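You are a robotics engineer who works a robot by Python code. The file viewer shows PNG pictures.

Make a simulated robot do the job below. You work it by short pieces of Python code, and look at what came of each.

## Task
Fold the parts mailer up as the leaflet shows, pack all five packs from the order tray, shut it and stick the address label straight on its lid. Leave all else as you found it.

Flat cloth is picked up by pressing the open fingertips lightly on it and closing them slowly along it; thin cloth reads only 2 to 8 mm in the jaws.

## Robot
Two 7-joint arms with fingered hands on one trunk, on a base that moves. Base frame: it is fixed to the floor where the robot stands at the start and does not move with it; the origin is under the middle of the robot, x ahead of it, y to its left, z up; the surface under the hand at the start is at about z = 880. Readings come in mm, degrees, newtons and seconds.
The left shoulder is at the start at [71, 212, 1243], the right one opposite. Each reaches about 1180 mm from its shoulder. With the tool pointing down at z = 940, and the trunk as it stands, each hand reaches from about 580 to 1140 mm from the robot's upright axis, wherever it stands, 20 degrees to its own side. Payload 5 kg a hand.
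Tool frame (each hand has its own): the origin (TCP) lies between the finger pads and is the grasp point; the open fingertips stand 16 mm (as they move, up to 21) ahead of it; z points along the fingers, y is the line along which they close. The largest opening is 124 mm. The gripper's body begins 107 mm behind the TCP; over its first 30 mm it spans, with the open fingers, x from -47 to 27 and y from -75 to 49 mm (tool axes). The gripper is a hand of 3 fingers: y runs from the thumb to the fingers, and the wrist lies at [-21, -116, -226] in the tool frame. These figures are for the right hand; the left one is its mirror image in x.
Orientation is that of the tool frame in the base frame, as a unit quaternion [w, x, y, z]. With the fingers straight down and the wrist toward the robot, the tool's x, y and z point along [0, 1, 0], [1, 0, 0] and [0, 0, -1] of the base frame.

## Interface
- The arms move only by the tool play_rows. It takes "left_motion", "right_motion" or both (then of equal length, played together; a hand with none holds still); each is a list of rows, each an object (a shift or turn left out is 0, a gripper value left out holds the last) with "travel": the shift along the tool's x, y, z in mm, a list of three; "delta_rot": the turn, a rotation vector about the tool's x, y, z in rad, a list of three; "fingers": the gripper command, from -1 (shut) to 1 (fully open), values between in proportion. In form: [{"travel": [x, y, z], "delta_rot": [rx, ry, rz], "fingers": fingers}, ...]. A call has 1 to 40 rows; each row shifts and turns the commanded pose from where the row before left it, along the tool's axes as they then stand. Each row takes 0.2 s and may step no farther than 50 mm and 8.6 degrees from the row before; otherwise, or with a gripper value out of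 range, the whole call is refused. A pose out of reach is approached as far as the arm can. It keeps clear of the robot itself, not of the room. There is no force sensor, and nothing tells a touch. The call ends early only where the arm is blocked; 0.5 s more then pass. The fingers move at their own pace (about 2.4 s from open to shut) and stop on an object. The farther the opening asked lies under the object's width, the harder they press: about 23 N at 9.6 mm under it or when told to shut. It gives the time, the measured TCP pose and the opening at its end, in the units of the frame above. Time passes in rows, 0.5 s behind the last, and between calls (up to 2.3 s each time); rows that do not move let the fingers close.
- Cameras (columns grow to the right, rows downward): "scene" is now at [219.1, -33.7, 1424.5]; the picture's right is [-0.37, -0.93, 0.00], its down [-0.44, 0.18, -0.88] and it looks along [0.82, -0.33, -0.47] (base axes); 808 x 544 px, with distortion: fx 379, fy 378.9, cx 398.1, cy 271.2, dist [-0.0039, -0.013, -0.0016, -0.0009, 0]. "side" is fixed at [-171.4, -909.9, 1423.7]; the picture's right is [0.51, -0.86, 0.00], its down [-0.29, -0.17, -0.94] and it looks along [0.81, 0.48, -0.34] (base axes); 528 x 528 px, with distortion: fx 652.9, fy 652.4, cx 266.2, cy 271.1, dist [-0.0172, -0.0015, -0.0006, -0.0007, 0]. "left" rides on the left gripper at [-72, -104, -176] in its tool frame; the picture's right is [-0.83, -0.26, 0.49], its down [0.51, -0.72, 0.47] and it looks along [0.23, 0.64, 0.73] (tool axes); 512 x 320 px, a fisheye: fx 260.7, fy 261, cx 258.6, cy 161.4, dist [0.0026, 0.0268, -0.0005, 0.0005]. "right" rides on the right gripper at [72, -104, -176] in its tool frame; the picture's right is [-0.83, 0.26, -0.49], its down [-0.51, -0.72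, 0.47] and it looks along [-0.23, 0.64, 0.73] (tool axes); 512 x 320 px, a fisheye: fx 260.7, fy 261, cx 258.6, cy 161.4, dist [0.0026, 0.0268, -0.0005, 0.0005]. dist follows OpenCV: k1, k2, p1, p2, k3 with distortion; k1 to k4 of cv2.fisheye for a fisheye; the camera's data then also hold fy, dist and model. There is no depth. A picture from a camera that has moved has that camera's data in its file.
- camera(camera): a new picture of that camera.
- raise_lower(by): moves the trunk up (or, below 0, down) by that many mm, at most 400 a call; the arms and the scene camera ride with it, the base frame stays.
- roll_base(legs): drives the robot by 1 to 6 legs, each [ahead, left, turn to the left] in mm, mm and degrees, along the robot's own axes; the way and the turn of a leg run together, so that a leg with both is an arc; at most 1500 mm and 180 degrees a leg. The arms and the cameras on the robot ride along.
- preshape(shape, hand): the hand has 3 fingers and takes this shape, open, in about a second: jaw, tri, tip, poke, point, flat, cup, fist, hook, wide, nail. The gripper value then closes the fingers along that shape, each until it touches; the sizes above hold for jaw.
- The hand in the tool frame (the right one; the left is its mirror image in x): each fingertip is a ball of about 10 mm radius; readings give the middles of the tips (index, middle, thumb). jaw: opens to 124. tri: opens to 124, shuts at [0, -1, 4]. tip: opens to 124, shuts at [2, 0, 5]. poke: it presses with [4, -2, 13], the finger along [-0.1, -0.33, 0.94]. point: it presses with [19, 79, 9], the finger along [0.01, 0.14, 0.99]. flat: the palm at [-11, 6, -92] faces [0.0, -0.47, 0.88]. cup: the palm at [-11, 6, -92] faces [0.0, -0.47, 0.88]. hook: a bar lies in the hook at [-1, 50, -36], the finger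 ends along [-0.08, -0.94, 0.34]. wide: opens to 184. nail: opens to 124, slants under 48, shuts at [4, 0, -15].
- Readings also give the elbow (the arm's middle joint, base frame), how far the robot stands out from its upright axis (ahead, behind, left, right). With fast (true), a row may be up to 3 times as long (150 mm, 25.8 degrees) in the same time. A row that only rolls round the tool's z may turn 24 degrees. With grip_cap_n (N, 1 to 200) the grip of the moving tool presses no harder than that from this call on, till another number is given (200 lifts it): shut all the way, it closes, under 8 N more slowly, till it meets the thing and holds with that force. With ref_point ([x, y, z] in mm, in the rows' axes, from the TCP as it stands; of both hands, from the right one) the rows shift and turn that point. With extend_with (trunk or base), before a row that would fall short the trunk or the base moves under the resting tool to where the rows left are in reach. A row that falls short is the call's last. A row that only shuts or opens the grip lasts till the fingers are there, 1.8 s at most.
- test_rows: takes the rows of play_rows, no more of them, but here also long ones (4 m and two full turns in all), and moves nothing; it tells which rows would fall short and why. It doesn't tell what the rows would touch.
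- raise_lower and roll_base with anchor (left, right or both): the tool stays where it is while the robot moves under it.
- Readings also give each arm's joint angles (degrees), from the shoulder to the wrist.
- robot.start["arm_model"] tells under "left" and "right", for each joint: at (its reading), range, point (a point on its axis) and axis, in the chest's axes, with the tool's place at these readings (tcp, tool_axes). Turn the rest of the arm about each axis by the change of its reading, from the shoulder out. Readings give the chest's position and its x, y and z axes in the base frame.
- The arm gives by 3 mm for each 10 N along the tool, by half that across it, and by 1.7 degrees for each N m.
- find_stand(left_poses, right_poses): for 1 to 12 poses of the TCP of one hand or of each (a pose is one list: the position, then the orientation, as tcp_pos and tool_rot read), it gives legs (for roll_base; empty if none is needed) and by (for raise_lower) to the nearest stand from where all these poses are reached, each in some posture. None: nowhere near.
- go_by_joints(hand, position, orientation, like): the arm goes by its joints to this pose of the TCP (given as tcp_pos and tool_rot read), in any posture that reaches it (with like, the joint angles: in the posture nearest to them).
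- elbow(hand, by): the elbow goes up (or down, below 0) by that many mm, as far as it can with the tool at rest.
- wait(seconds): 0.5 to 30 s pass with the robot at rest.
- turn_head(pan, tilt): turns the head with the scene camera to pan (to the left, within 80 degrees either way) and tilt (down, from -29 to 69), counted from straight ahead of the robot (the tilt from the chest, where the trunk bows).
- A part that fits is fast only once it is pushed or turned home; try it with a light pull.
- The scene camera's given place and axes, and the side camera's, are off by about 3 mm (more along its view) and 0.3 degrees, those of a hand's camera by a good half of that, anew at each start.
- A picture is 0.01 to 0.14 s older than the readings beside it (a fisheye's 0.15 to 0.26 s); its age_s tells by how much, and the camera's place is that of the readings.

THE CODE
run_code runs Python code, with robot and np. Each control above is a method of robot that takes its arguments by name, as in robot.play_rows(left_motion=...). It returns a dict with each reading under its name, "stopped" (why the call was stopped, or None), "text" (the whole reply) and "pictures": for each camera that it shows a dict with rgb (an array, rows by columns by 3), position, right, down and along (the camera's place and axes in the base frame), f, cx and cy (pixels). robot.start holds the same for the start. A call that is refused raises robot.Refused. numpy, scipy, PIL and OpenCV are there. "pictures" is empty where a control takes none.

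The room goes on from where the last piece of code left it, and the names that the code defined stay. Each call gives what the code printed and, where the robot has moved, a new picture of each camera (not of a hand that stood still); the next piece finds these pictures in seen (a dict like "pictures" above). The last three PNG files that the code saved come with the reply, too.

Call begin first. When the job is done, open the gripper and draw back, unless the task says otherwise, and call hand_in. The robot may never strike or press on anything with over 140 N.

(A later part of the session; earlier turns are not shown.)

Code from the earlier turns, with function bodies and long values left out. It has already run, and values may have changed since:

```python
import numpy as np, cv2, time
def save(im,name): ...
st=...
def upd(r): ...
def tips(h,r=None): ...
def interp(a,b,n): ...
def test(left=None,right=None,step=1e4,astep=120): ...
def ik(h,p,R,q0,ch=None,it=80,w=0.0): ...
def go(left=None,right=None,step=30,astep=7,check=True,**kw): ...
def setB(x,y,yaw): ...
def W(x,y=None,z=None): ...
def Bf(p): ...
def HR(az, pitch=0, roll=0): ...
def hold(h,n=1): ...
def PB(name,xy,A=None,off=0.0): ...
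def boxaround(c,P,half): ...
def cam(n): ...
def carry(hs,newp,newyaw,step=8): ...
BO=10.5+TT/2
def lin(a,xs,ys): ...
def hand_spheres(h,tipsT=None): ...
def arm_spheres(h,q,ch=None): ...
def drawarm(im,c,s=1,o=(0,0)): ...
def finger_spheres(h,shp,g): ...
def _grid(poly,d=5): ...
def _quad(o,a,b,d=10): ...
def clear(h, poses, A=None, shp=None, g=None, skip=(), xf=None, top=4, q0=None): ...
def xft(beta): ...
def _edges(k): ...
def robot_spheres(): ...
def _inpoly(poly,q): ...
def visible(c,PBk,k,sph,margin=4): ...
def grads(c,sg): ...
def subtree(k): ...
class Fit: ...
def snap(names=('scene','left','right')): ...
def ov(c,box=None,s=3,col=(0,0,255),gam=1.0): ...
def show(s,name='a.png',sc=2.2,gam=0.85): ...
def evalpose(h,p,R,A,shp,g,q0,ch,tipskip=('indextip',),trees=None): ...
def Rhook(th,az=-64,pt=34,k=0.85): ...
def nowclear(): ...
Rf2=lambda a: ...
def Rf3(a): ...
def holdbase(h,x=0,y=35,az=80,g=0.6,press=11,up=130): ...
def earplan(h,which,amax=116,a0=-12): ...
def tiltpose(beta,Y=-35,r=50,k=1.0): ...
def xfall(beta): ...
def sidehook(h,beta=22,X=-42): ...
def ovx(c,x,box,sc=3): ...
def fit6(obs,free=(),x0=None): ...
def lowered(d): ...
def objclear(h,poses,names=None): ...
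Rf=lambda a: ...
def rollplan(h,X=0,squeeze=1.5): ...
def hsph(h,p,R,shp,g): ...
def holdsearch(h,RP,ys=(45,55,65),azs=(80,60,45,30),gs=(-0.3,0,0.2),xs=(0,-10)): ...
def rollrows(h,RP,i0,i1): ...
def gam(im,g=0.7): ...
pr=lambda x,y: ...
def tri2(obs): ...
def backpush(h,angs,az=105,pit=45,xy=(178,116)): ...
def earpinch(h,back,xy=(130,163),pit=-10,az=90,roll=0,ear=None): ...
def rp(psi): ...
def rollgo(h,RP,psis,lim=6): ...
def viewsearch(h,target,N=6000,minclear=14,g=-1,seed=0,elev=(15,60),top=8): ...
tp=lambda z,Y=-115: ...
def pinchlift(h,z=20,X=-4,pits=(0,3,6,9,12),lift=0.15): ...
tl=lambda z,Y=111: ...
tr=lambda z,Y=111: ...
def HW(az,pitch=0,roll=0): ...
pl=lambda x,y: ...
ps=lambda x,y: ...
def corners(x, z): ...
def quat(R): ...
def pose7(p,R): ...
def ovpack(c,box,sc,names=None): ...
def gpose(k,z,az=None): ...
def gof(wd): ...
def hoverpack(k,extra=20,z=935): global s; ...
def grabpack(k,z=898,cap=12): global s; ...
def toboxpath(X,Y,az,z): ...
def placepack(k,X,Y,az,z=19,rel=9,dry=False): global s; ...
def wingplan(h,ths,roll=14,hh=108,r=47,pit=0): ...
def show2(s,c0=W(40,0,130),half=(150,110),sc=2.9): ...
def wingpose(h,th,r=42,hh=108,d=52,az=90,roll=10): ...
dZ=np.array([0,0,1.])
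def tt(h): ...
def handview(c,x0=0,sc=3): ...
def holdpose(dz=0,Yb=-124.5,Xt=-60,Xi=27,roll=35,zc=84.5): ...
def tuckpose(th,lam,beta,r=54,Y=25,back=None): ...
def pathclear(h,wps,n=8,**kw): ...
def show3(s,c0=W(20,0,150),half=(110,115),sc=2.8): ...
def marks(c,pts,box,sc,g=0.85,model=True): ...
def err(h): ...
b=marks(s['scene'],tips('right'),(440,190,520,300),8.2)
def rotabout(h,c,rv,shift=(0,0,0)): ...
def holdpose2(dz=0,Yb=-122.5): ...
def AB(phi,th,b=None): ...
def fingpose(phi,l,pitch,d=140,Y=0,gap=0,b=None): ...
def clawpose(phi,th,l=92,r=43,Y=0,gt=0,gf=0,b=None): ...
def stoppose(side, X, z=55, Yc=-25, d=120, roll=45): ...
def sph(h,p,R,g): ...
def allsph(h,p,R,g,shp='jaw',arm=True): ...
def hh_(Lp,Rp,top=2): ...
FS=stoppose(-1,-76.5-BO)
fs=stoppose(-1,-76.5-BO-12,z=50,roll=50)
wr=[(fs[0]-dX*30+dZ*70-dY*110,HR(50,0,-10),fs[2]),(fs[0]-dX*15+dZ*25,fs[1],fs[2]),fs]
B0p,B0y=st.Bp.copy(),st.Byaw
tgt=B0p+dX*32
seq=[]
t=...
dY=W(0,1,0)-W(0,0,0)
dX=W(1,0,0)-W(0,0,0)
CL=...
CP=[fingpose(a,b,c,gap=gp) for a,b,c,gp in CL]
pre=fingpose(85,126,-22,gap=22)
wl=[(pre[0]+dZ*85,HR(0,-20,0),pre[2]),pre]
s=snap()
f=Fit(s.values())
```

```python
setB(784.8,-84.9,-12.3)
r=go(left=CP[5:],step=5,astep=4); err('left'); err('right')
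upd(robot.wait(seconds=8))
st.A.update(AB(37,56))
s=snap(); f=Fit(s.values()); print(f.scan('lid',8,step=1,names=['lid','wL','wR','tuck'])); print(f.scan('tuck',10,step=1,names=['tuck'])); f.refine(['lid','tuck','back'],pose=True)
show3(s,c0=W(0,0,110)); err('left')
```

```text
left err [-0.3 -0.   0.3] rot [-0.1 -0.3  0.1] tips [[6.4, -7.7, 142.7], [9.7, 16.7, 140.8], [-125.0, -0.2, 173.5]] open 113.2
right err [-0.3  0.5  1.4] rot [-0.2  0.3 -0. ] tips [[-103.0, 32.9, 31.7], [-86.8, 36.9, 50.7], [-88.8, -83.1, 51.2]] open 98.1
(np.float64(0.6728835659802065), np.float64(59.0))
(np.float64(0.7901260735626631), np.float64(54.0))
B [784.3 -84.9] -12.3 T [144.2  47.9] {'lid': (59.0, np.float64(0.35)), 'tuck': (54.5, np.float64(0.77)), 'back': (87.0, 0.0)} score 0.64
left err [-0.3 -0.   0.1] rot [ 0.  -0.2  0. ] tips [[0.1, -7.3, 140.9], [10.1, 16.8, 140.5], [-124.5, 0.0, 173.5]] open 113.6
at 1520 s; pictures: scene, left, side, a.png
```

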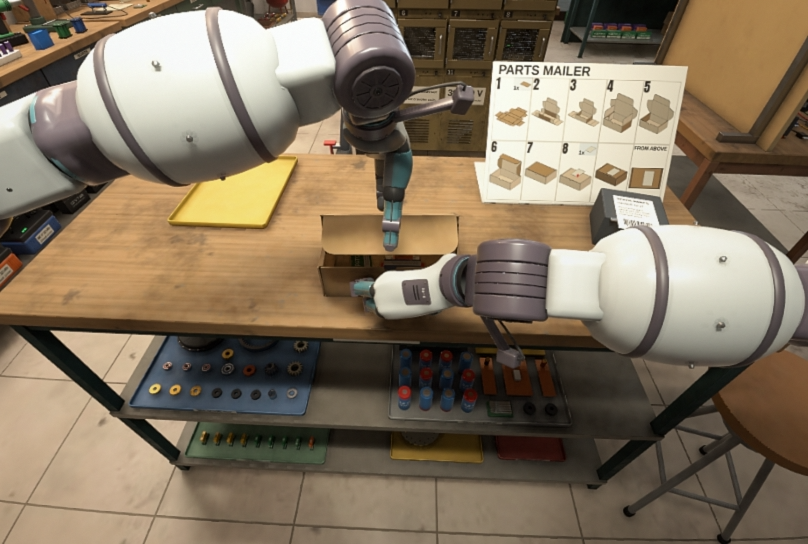

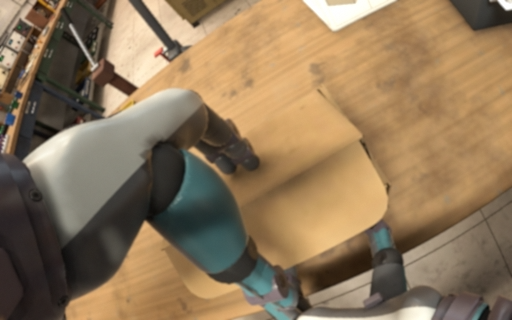

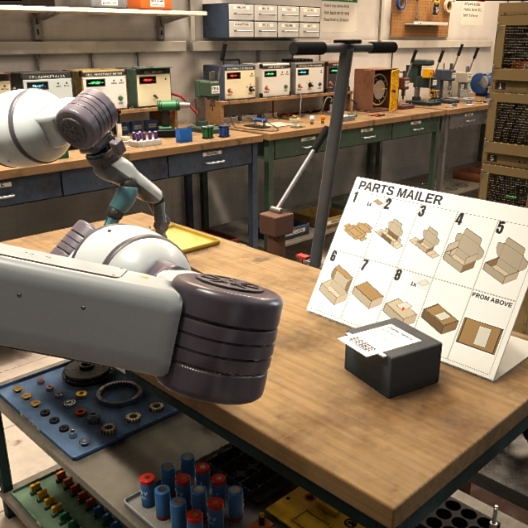

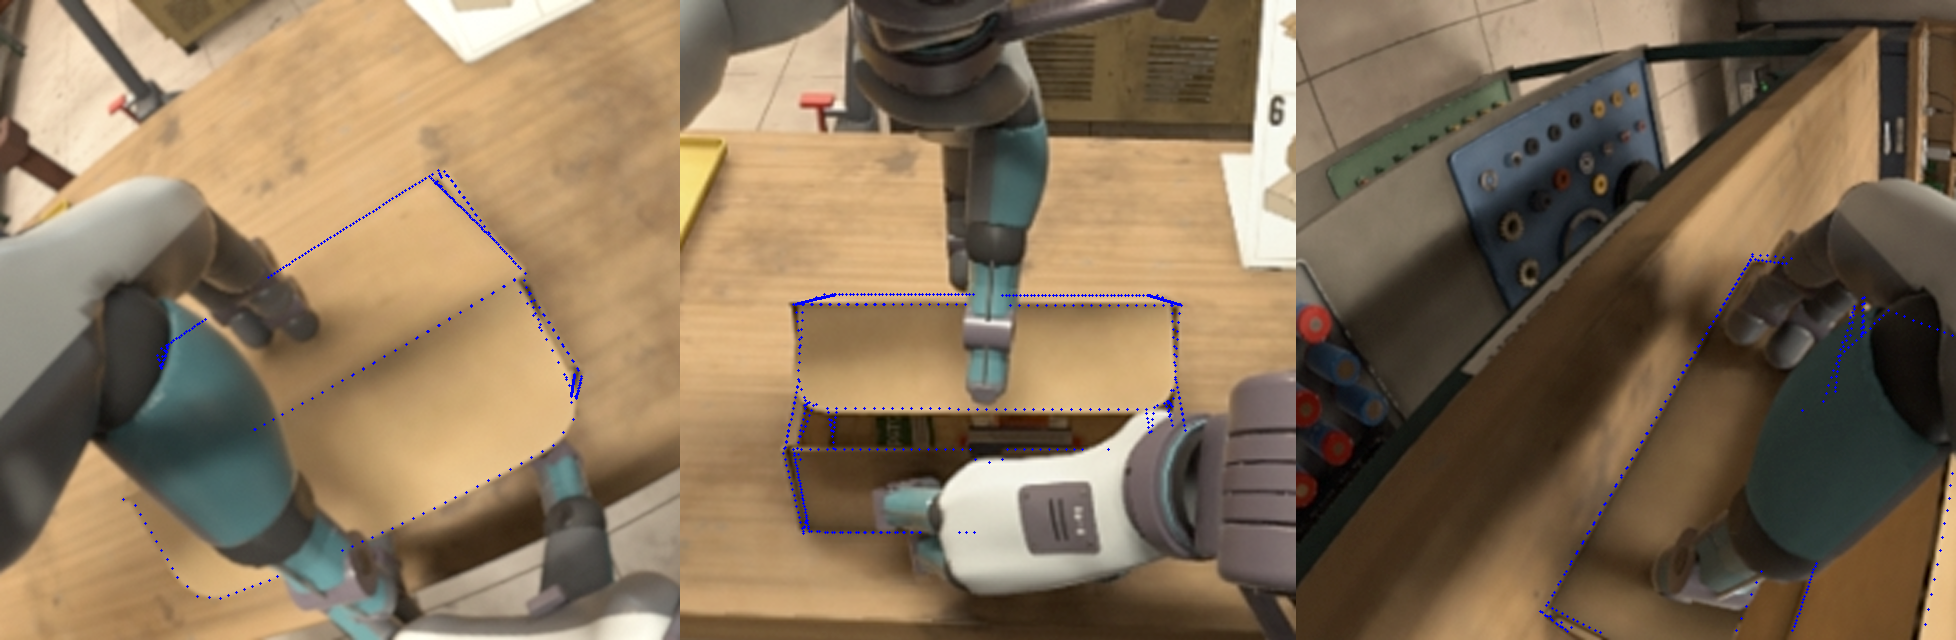

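```python
p,R=st.cmd['right']; g=st.g['right']
BSx=lambda X: stoppose(1,X,z=58,roll=18)
bs=BSx(76.5+BO+22)
wr=[(p-dX*25,R,g),(p-dX*25-dY*190+dZ*25,HR(80,0,-35),g),(W(10,-235,120),HR(80,0,-5),g),(bs[0]+dX*10-dY*190+dZ*45,bs[1],g),(bs[0]+dX*10+dZ*8,bs[1],g),bs]
pathclear('right',wr,top=5); t=test(right=wr); print(t[:200])
Lp=(*st.cmd['left'],st.g['left'])
a=st.cmd['right']
for w in wr:
    print([hh_(Lp,(pp,RR_,g),1) for pp,RR_ in interp(a,w[:2],2)]); a=w[:2]
```

```text
right clear: [('middletip/front', 2, 0), ('thumbtip/front', 4, 0), ('middletip/sR', 12, 14), ('middle1/front', 14, 0), ('middletip/eFR', 14, 13)]
right {'leaflet': (102, 'wristj', 37), 'disp': (121, 'thumbtip', 26), 'table(arm)': (186, 'wristj', 0)}
every row is in reach
right fingertips at the last pose, as now bent (base frame): [[900.0, -74.0, 938.0], [921.0, -81.0, 931.0], [874.0, -191.0, 937.0]]
[[('thumbtip|palm', 45)], [('thumbtip|palm', 55)]]
[[('thumbtip|middle0', 63)], [('thumbtip|middle0', 130)]]
[[('index1|middle0', 130)], [('index1|middle0', 138)]]
[[('indextip|indextip', 148)], [('indextip|indextip', 165)]]
[[('indextip|index1', 111)], [('middle1|index0', 102)]]
[[('middle1|index0', 98)], [('middle1|index0', 94)]]
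at 1520 s; pictures: scene, side
```

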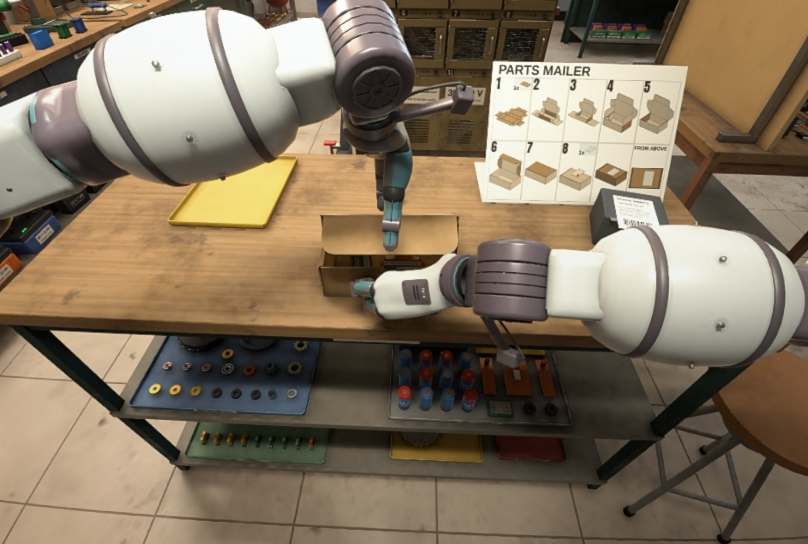

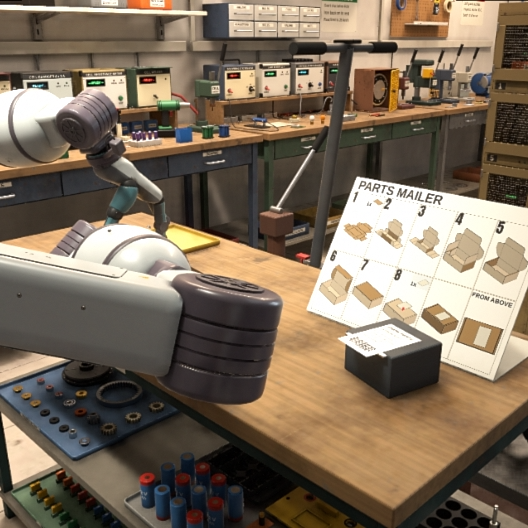

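```python
wr[0]=(p-dX*30,R,g); wr[1]=(p-dX*38-dY*200+dZ*25,HR(80,0,-35),g)
r=go(right=wr[:3],step=25)
s=snap(); f=Fit(s.values()); f.pose(['front','sL','sR','tL','tR'],rng=8,yr=2); f.refine(['lid','tuck','back','front'],pose=True)
def show4(s,c0=W(0,0,90),half=(100,80),sc=3.2,lb=(150,20,480,320),rb=(20,20,350,320)):
    b=boxaround(s['scene'],c0,half); m=ov(s['scene'],b,sc,gam=0.85)
    l=ov(s['left'],lb,2,gam=0.85); r=ov(s['right'],rb,2,gam=0.75)
    hh=max(x.shape[0] for x in (l,m,r)); pad=lambda x: np.pad(x,((0,hh-x.shape[0]),(0,0),(0,0)))
    save(np.hstack([pad(l),pad(m),pad(r)]),'a.png')
show4(s); err('left')
```

```text
B [785.2 -85.8] -12.48 T [145.3  47.3] {'lid': (59.0, np.float64(0.42)), 'tuck': (49.0, np.float64(0.58)), 'back': (87.0, 0.0), 'front': (90.5, np.float64(0.83))} score 0.65
left err [-0.7 -0.1  0.7] rot [ 0.1 -0.1  0. ] tips [[3.0, -6.9, 141.8], [8.6, 17.4, 141.1], [-126.0, 0.3, 174.2]] open 113.9
at 1524 s; pictures: scene, right, side, a.png
```

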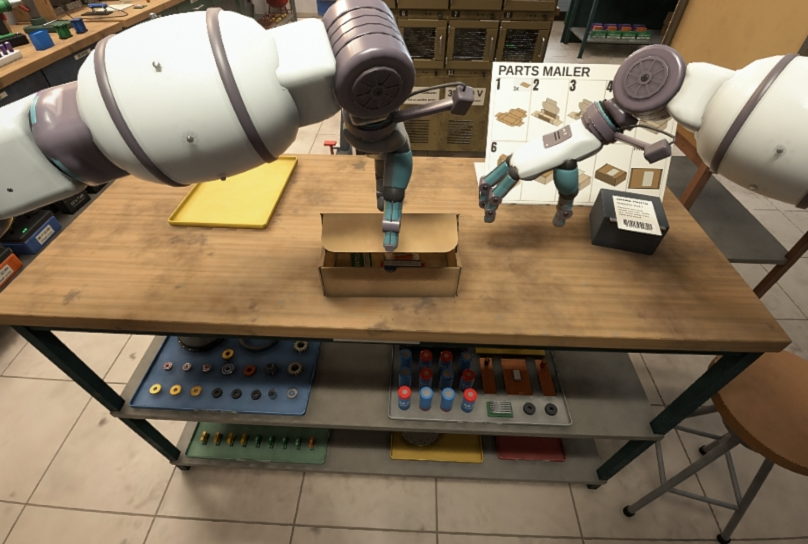

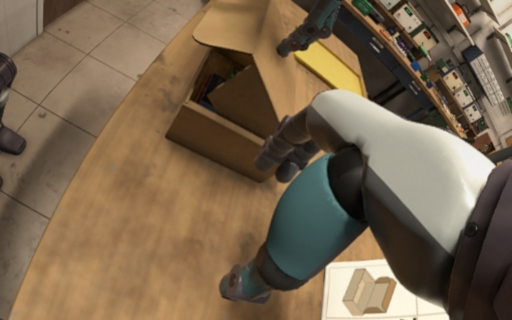

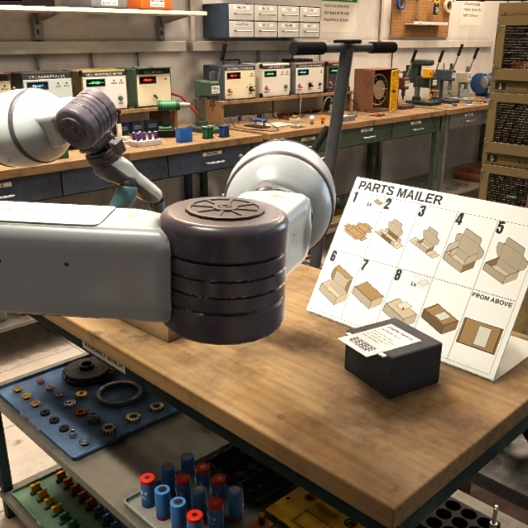

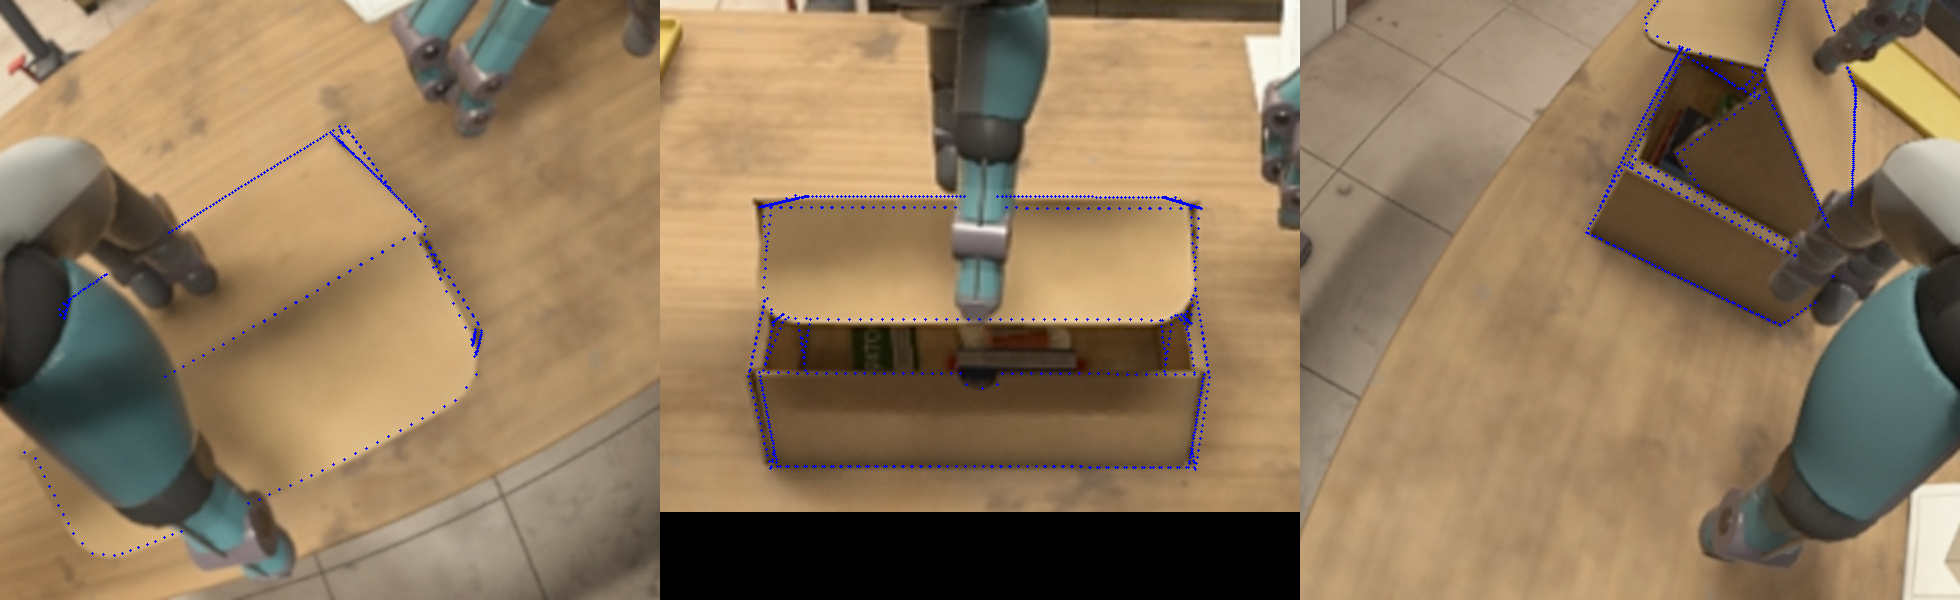

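```python
setB(784.8,-85.2,-12.4); st.A.update(lid=58,tuck=53)
bs=BSx(76.5+BO+22)
r=go(right=[wr[3],(bs[0]+dX*10+dZ*8,bs[1],g),bs],step=20)
s=snap(); f=Fit(s.values()); f.refine(['lid','tuck','back'],pose=False)
show4(s); err('left'); err('right')
a=marks(s['right'],tips('right'),(20,20,350,320),3.5,g=0.7); save(a,'b.png')
```

```text
B [784.8 -85.2] -12.4 T [144.7  47.7] {'lid': (58.5, np.float64(0.62)), 'tuck': (52.0, np.float64(0.53)), 'back': (87.0, np.float64(0.6))} score 0.63
left err [-0.2  0.   0.4] rot [ 0.1 -0.1  0. ] tips [[-0.3, -8.0, 141.1], [9.6, 17.0, 140.8], [-125.0, 0.0, 173.9]] open 113.9
right err [0.8 0.4 0.1] rot [ 0.  -0.1  0.3] tips [[110.8, 34.5, 57.4], [133.4, 33.6, 51.0], [111.4, -84.5, 57.5]] open 98.9
at 1528 s; pictures: scene, right, side, a.png, b.png
```

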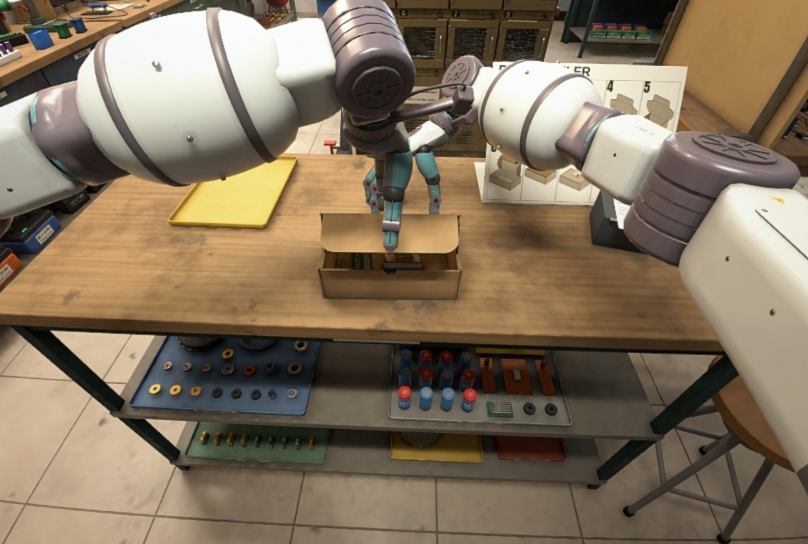

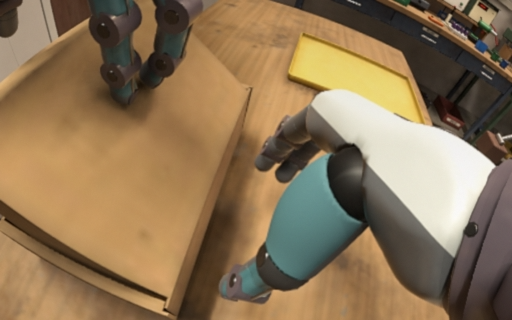

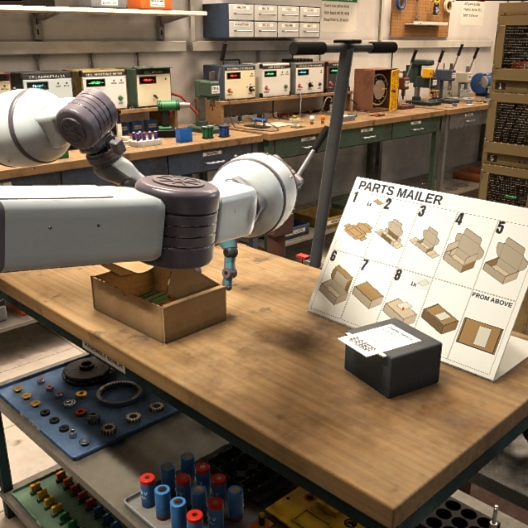

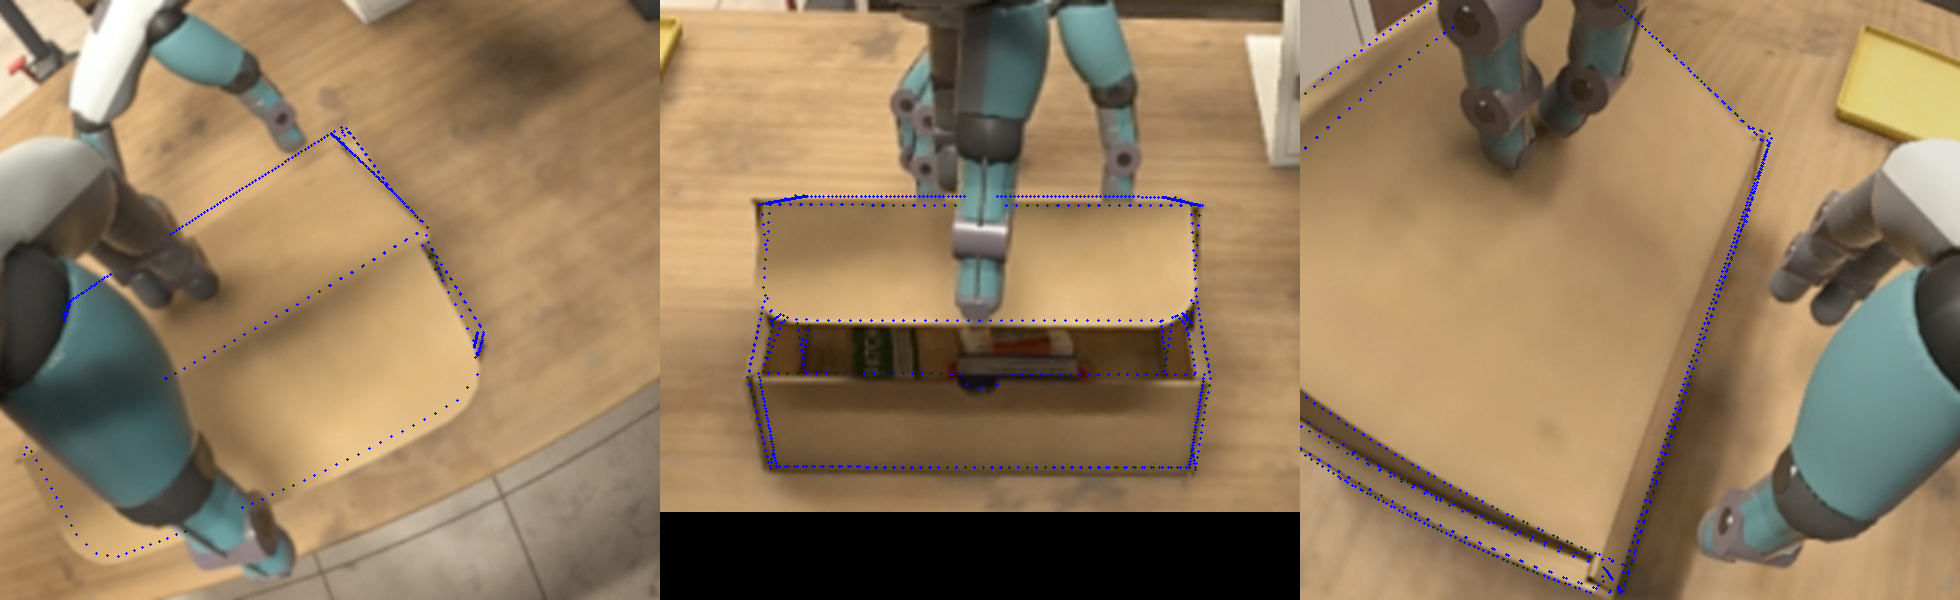

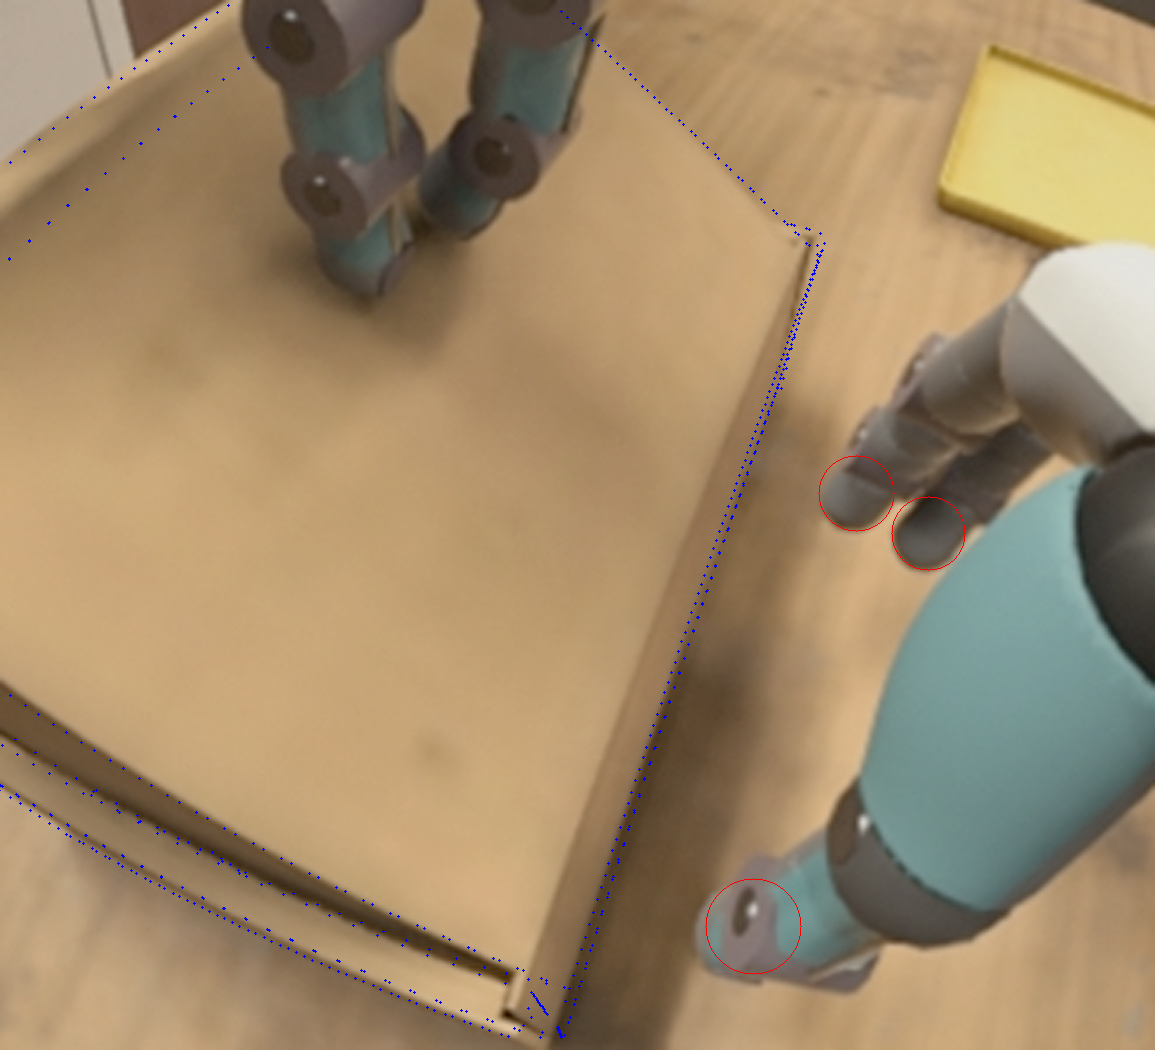

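```python
p=st.Bp-dX*4; setB(p[0],p[1],st.Byaw); st.A.update(back=90.5,lid=54,tuck=53)
f=Fit(s.values()); f.pose(['front','sL','sR','tL','tR','back'],rng=4,yr=1.5); f.refine(['lid','tuck','back','front'],pose=True)
show4(s); err('left'); err('right')
a=marks(s['right'],tips('right'),(20,20,350,320),3.5,g=0.7); 
b=ov(s['side'],(80,240,250,350),5,gam=0.8); save(a,'b.png'); save(b,'c.png')
```

```text
B [781.7 -84. ] -13.08 T [141.4  48.1] {'lid': (53.0, np.float64(0.72)), 'tuck': (56.5, np.float64(0.71)), 'back': (90.5, np.float64(0.88)), 'front': (90.0, np.float64(0.77))} score 0.75
left err [-0.2  0.   0.4] rot [ 0.1 -0.1  0. ] tips [[3.1, -8.5, 141.1], [12.7, 16.6, 140.8], [-121.7, -1.9, 173.9]] open 113.9
right err [0.8 0.4 0.1] rot [ 0.  -0.1  0.3] tips [[113.7, 35.4, 57.4], [136.3, 34.7, 51.0], [115.7, -83.7, 57.5]] open 98.9
Traceback (most recent call last):
  File "code206", line 5, in <module>
    b=ov(s['side'],(80,240,250,350),5,gam=0.8); save(a,'b.png'); save(b,'c.png')
         ~^^^^^^^^
KeyError: 'side'
at 1528 s; pictures: a.png
```

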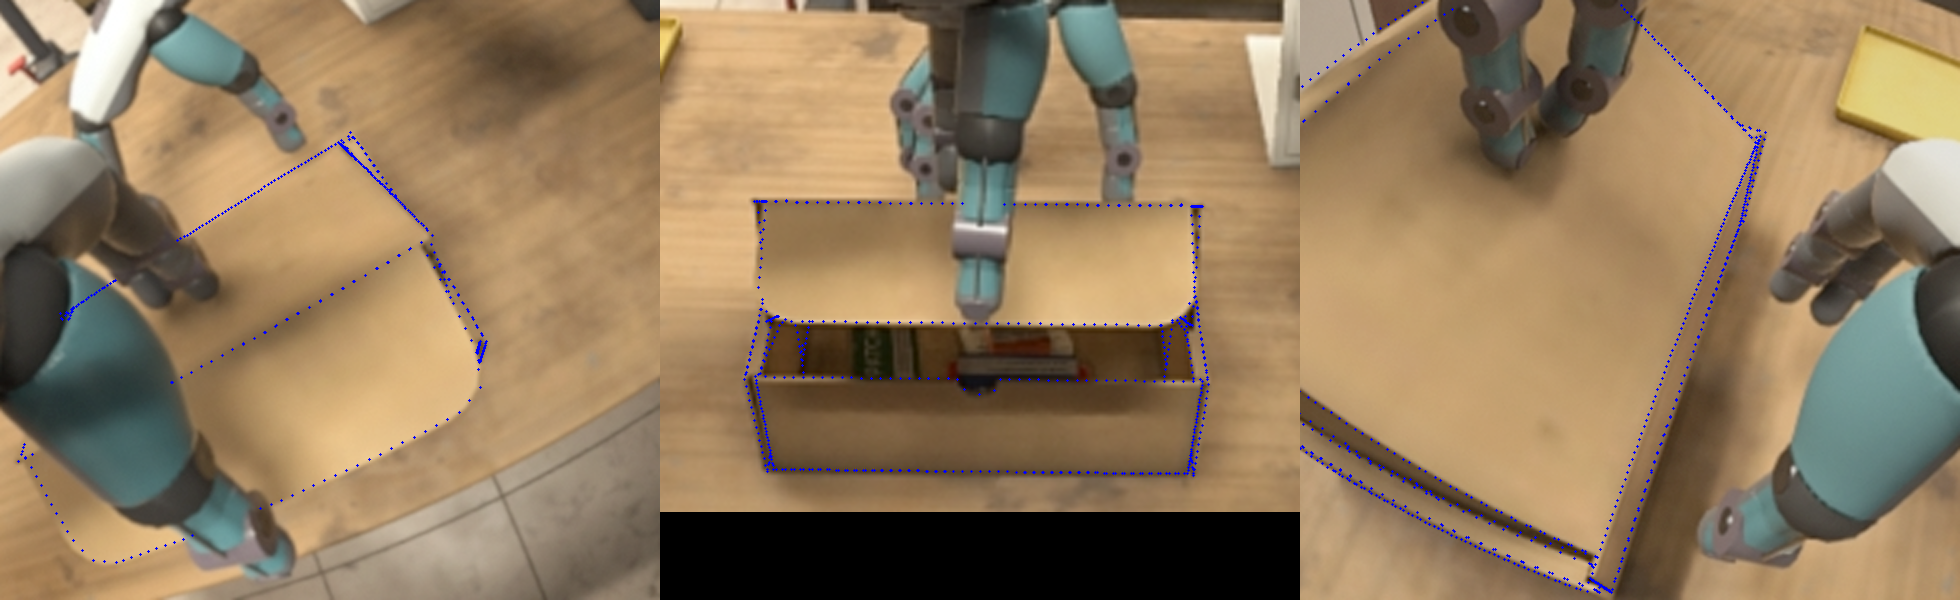

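```python
dY=W(0,1,0)-W(0,0,0); dX=W(1,0,0)-W(0,0,0)
r=go(right=[BSx(76.5+BO+0.5)],step=6); err('right')
seq=[clawpose(36.5,56,l=90,gt=14),clawpose(36.5,56,l=90,gt=0),clawpose(36.5,66,l=90),clawpose(36.5,77,l=90),clawpose(36,88,l=90)]
clear('left',[seq[0][:2]],A=AB(36.5,56),g=seq[0][2])
r=go(left=seq[:1],step=5,astep=3); hold('left',1)
r=go(left=seq[1:],step=2,astep=1.6); err('left'); err('right')
st.A.update(AB(36,84))
s=snap(); s['side']=cam('side'); f=Fit(s.values()); f.pose(['front','sL','sR','tL','tR','back'],rng=5,yr=1.5); print(f.scan('lid',8,step=1,names=['lid','wL','wR'])); print(f.scan('tuck',14,step=1,names=['tuck'])); f.refine(['lid','tuck','back','front'],pose=True)
show4(s); save(ov(s['side'],(80,240,250,350),6,gam=0.8),'b.png'); err('left'); print(np.round(PB('tuck',(366,0)),1))
```

```text
right err [-0.1  0.9  0.9] rot [-0.1 -0.2 -0.2] tips [[88.9, 35.0, 58.0], [111.5, 33.8, 51.6], [88.6, -84.0, 58.5]] open 98.9
left clear: [('indextip/lid', 0, 0), ('middletip/lid', 0, 0), ('index1/lid', 8, 0), ('thumbtip/tuck', 14, 0)]
left err [-1.6 -0.7  1.4] rot [-0.   0.2 -0.1] tips [[8.0, -9.0, 137.5], [7.8, 14.2, 137.7], [-83.4, -0.2, 137.1]] open 70.4
right err [-0.5  1.2  1.4] rot [-0.1 -0.2 -0.2] tips [[88.5, 35.3, 58.5], [111.2, 34.1, 52.1], [89.2, -83.7, 58.8]] open 98.8
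(np.float64(0.6968803349130246), np.float64(56.5))
(np.float64(0.7806231933427519), np.float64(71.0))
B [783.3 -86.2] -12.92 T [143.5  46.4] {'lid': (56.5, np.float64(0.57)), 'tuck': (71.0, np.float64(0.76)), 'back': (90.5, np.float64(0.6)), 'front': (90.5, np.float64(0.73))} score 0.72
left err [-1.6 -0.7  1.4] rot [-0.   0.2 -0.1] tips [[5.9, -7.3, 137.5], [5.8, 15.9, 137.7], [-85.5, 1.8, 137.1]] open 70.4
[-102.     0.   115.8]
at 1535 s; pictures: scene, right, left, side, a.png, b.png
```

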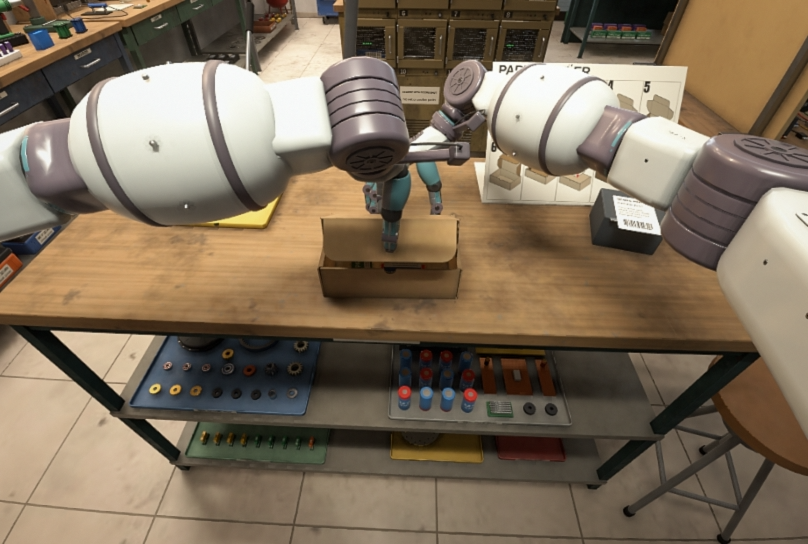

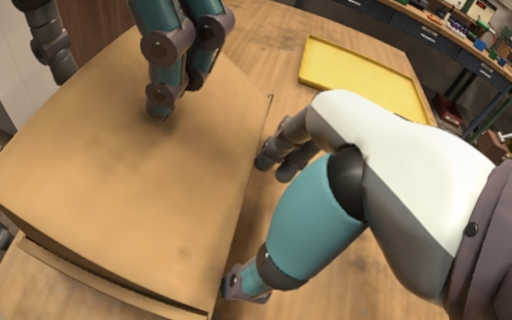

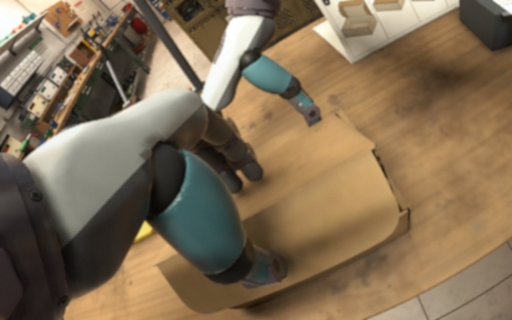

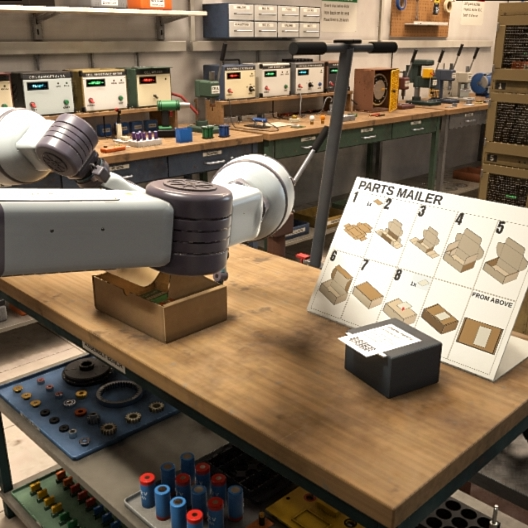

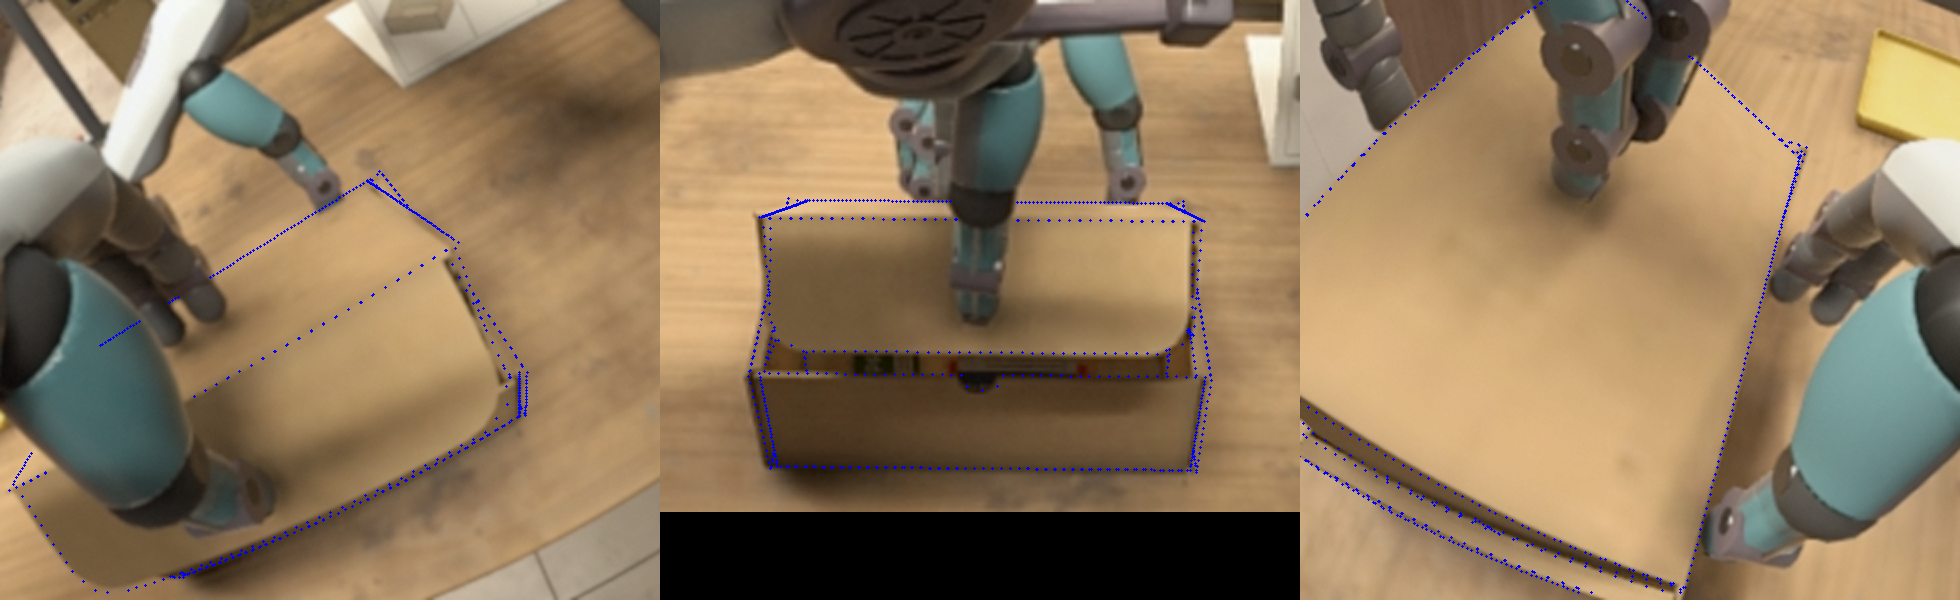

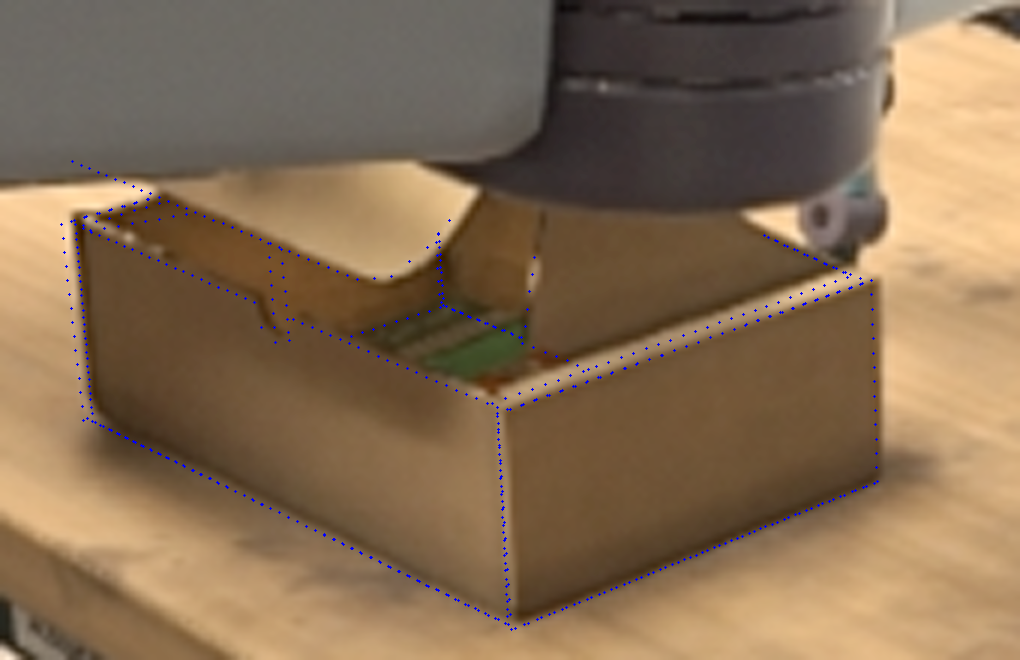

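```python
setB(783.0,-85.3,-12.9); st.A.update(back=90.5)
seq=[clawpose(33.5,86,l=88,r=40,gt=-2,gf=1),clawpose(33.5,95,l=88,r=40,gt=-3,gf=1),clawpose(33,103,l=88,r=40,gt=-3,gf=1)]
for p,R,g in seq: print(np.round(Bf(p),1),round(g,2))
print(np.round(Bf(st.cmd['left'][0]),1),st.g['left'])
r=go(left=seq,step=2.2,astep=2); err('left'); err('right')
st.A.update(AB(31,98))
s=snap(); s['side']=cam('side'); f=Fit(s.values()); print(f.scan('lid',8,step=1,names=['lid','wL','wR'])); print(f.scan('tuck',14,step=1,names=['tuck'])); f.refine(['lid','tuck'],pose=False)
show4(s); save(ov(s['side'],(80,240,250,350),6,gam=0.8),'b.png'); print(np.round(PB('tuck',(366,0)),1))
```

```text
[-36.1  -0.  136.6] 0.13
[-33.6  -0.  134. ] 0.05
[-32.   -0.  131.3] -0.02
[-37.3   1.1 140.5] 0.132006493436841
left err [-2.2 -0.1  1.5] rot [ 0.1  0.1 -0. ] tips [[5.8, -8.0, 133.6], [7.8, 14.7, 134.7], [-77.4, -0.8, 121.8]] open 65.3
right err [-0.2  1.   1.3] rot [-0.1 -0.2 -0.1] tips [[87.3, 35.9, 58.4], [109.9, 34.7, 52.1], [86.5, -84.0, 59.6]] open 97.8
(np.float64(0.702986068911712), np.float64(59.5))
(np.float64(0.6440064031182839), np.float64(97.0))
B [783.  -85.3] -12.9 T [143.   47.2] {'lid': (58.5, np.float64(0.54)), 'tuck': (95.0, np.float64(0.77))} score 0.69
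[-81.6   0.   92.7]
at 1536 s; pictures: scene, left, side, a.png, b.png
```

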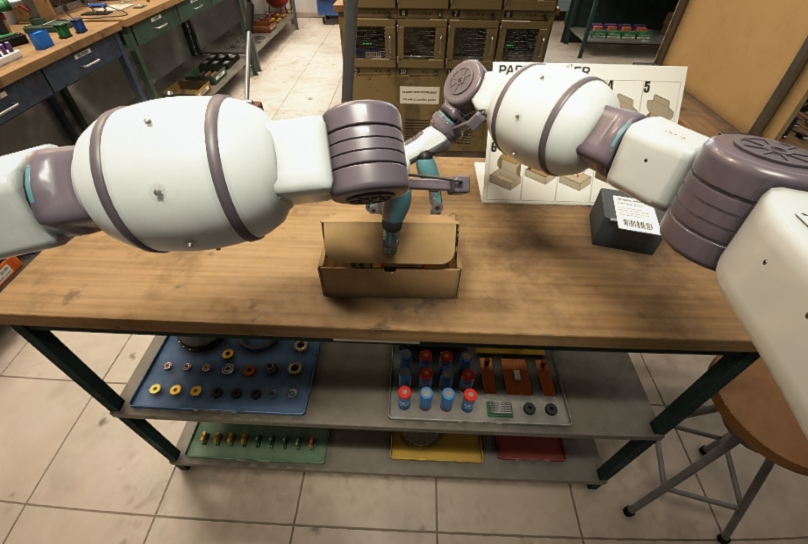

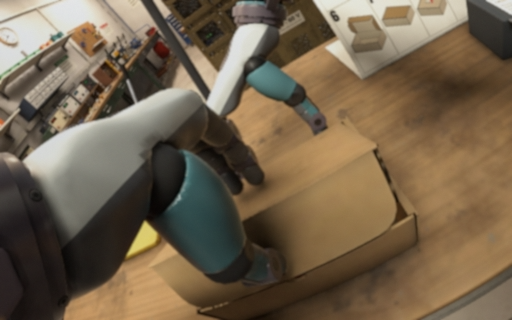

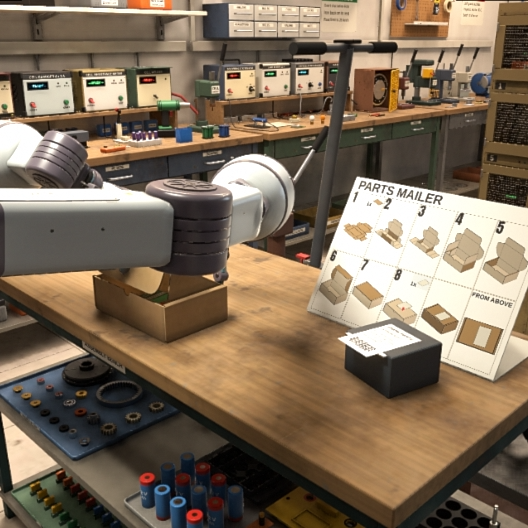

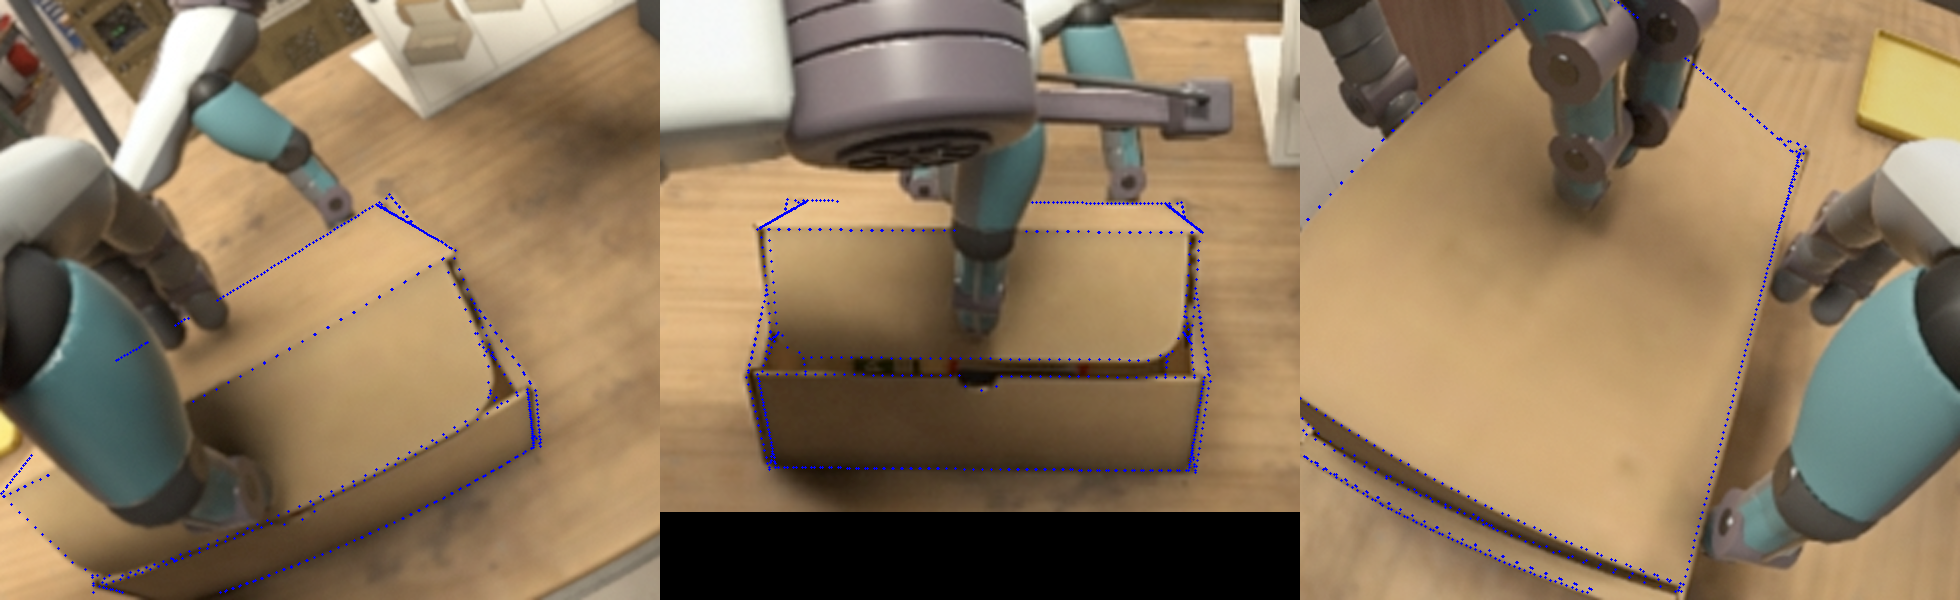

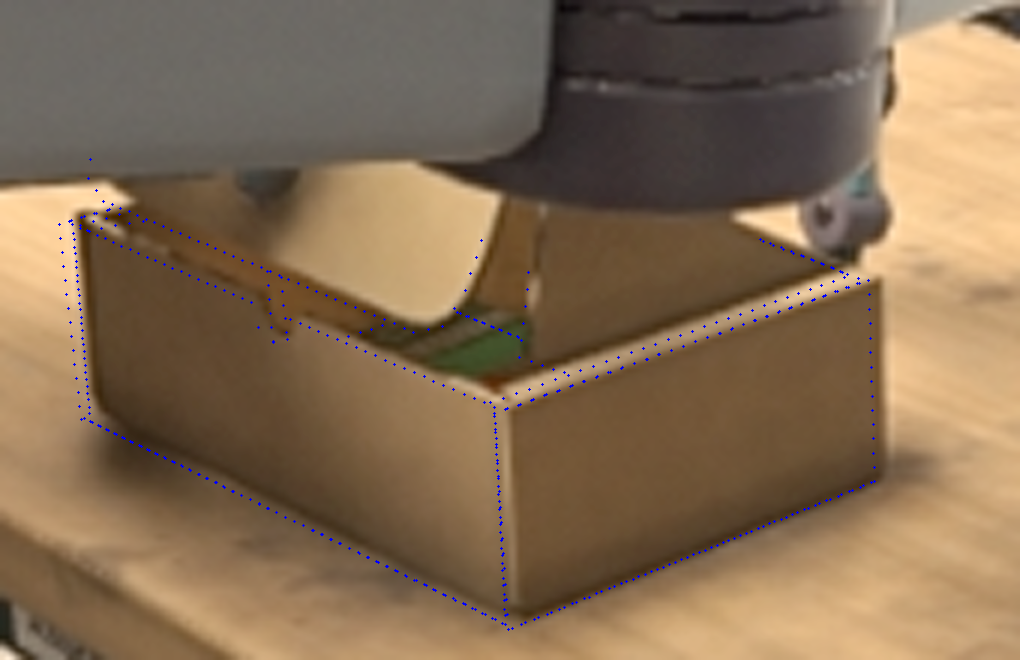

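```python
seq=[clawpose(31,101,l=88,r=38,gt=-8,gf=1),clawpose(29.5,106,l=88,r=38,gt=-8.3,gf=1),clawpose(26.3,105.5,l=88,r=38,gt=-8.3,gf=0)]
for p,R,g in seq: print(np.round(Bf(p),1),round(g,2))
r=go(left=seq,step=2.2,astep=2); err('left'); err('right')
st.A.update(AB(26,104))
s=snap(); s['side']=cam('side'); f=Fit(s.values()); print(f.scan('lid',5,step=1,names=['lid','wL','wR'])); print(f.scan('tuck',8,step=1,names=['tuck'])); f.refine(['lid','tuck'],pose=False)
print(np.round(PB('tuck',(366,0)),1))
def raw(c,box,sc,g=0.75): return gam(cv2.resize(c['rgb'][box[1]:box[3],box[0]:box[2]],None,fx=sc,fy=sc,interpolation=cv2.INTER_CUBIC),g)
show4(s); a=raw(s['side'],(80,250,200,340),7); b=raw(s['left'],(280,150,440,290),4.5); save(np.hstack([a[:630],b[:630]]),'b.png')
```

```text
[-31.9  -0.  128. ] -0.09
[-31.6  -0.  124.5] -0.14
[-34.6  -0.  118. ] -0.15
left err [-1.4 -1.4  2.2] rot [-0.1  0.1  0. ] tips [[2.7, -9.0, 126.2], [4.1, 13.8, 126.9], [-75.0, 0.1, 104.7]] open 61.9
right err [-0.1  1.1  1.3] rot [-0.1 -0.1  0. ] tips [[87.3, 35.9, 58.4], [109.9, 34.8, 52.1], [86.9, -82.6, 58.2]] open 98.8
(np.float64(0.7430618745132578), np.float64(64.5))
(np.float64(0.6632465116737554), np.float64(101.0))
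B [783.  -85.3] -12.9 T [143.   47.2] {'lid': (64.5, np.float64(0.54)), 'tuck': (100.5, np.float64(0.66))} score 0.62
[-76.6   0.   74.2]
at 1539 s; pictures: scene, left, side, a.png, b.png
```

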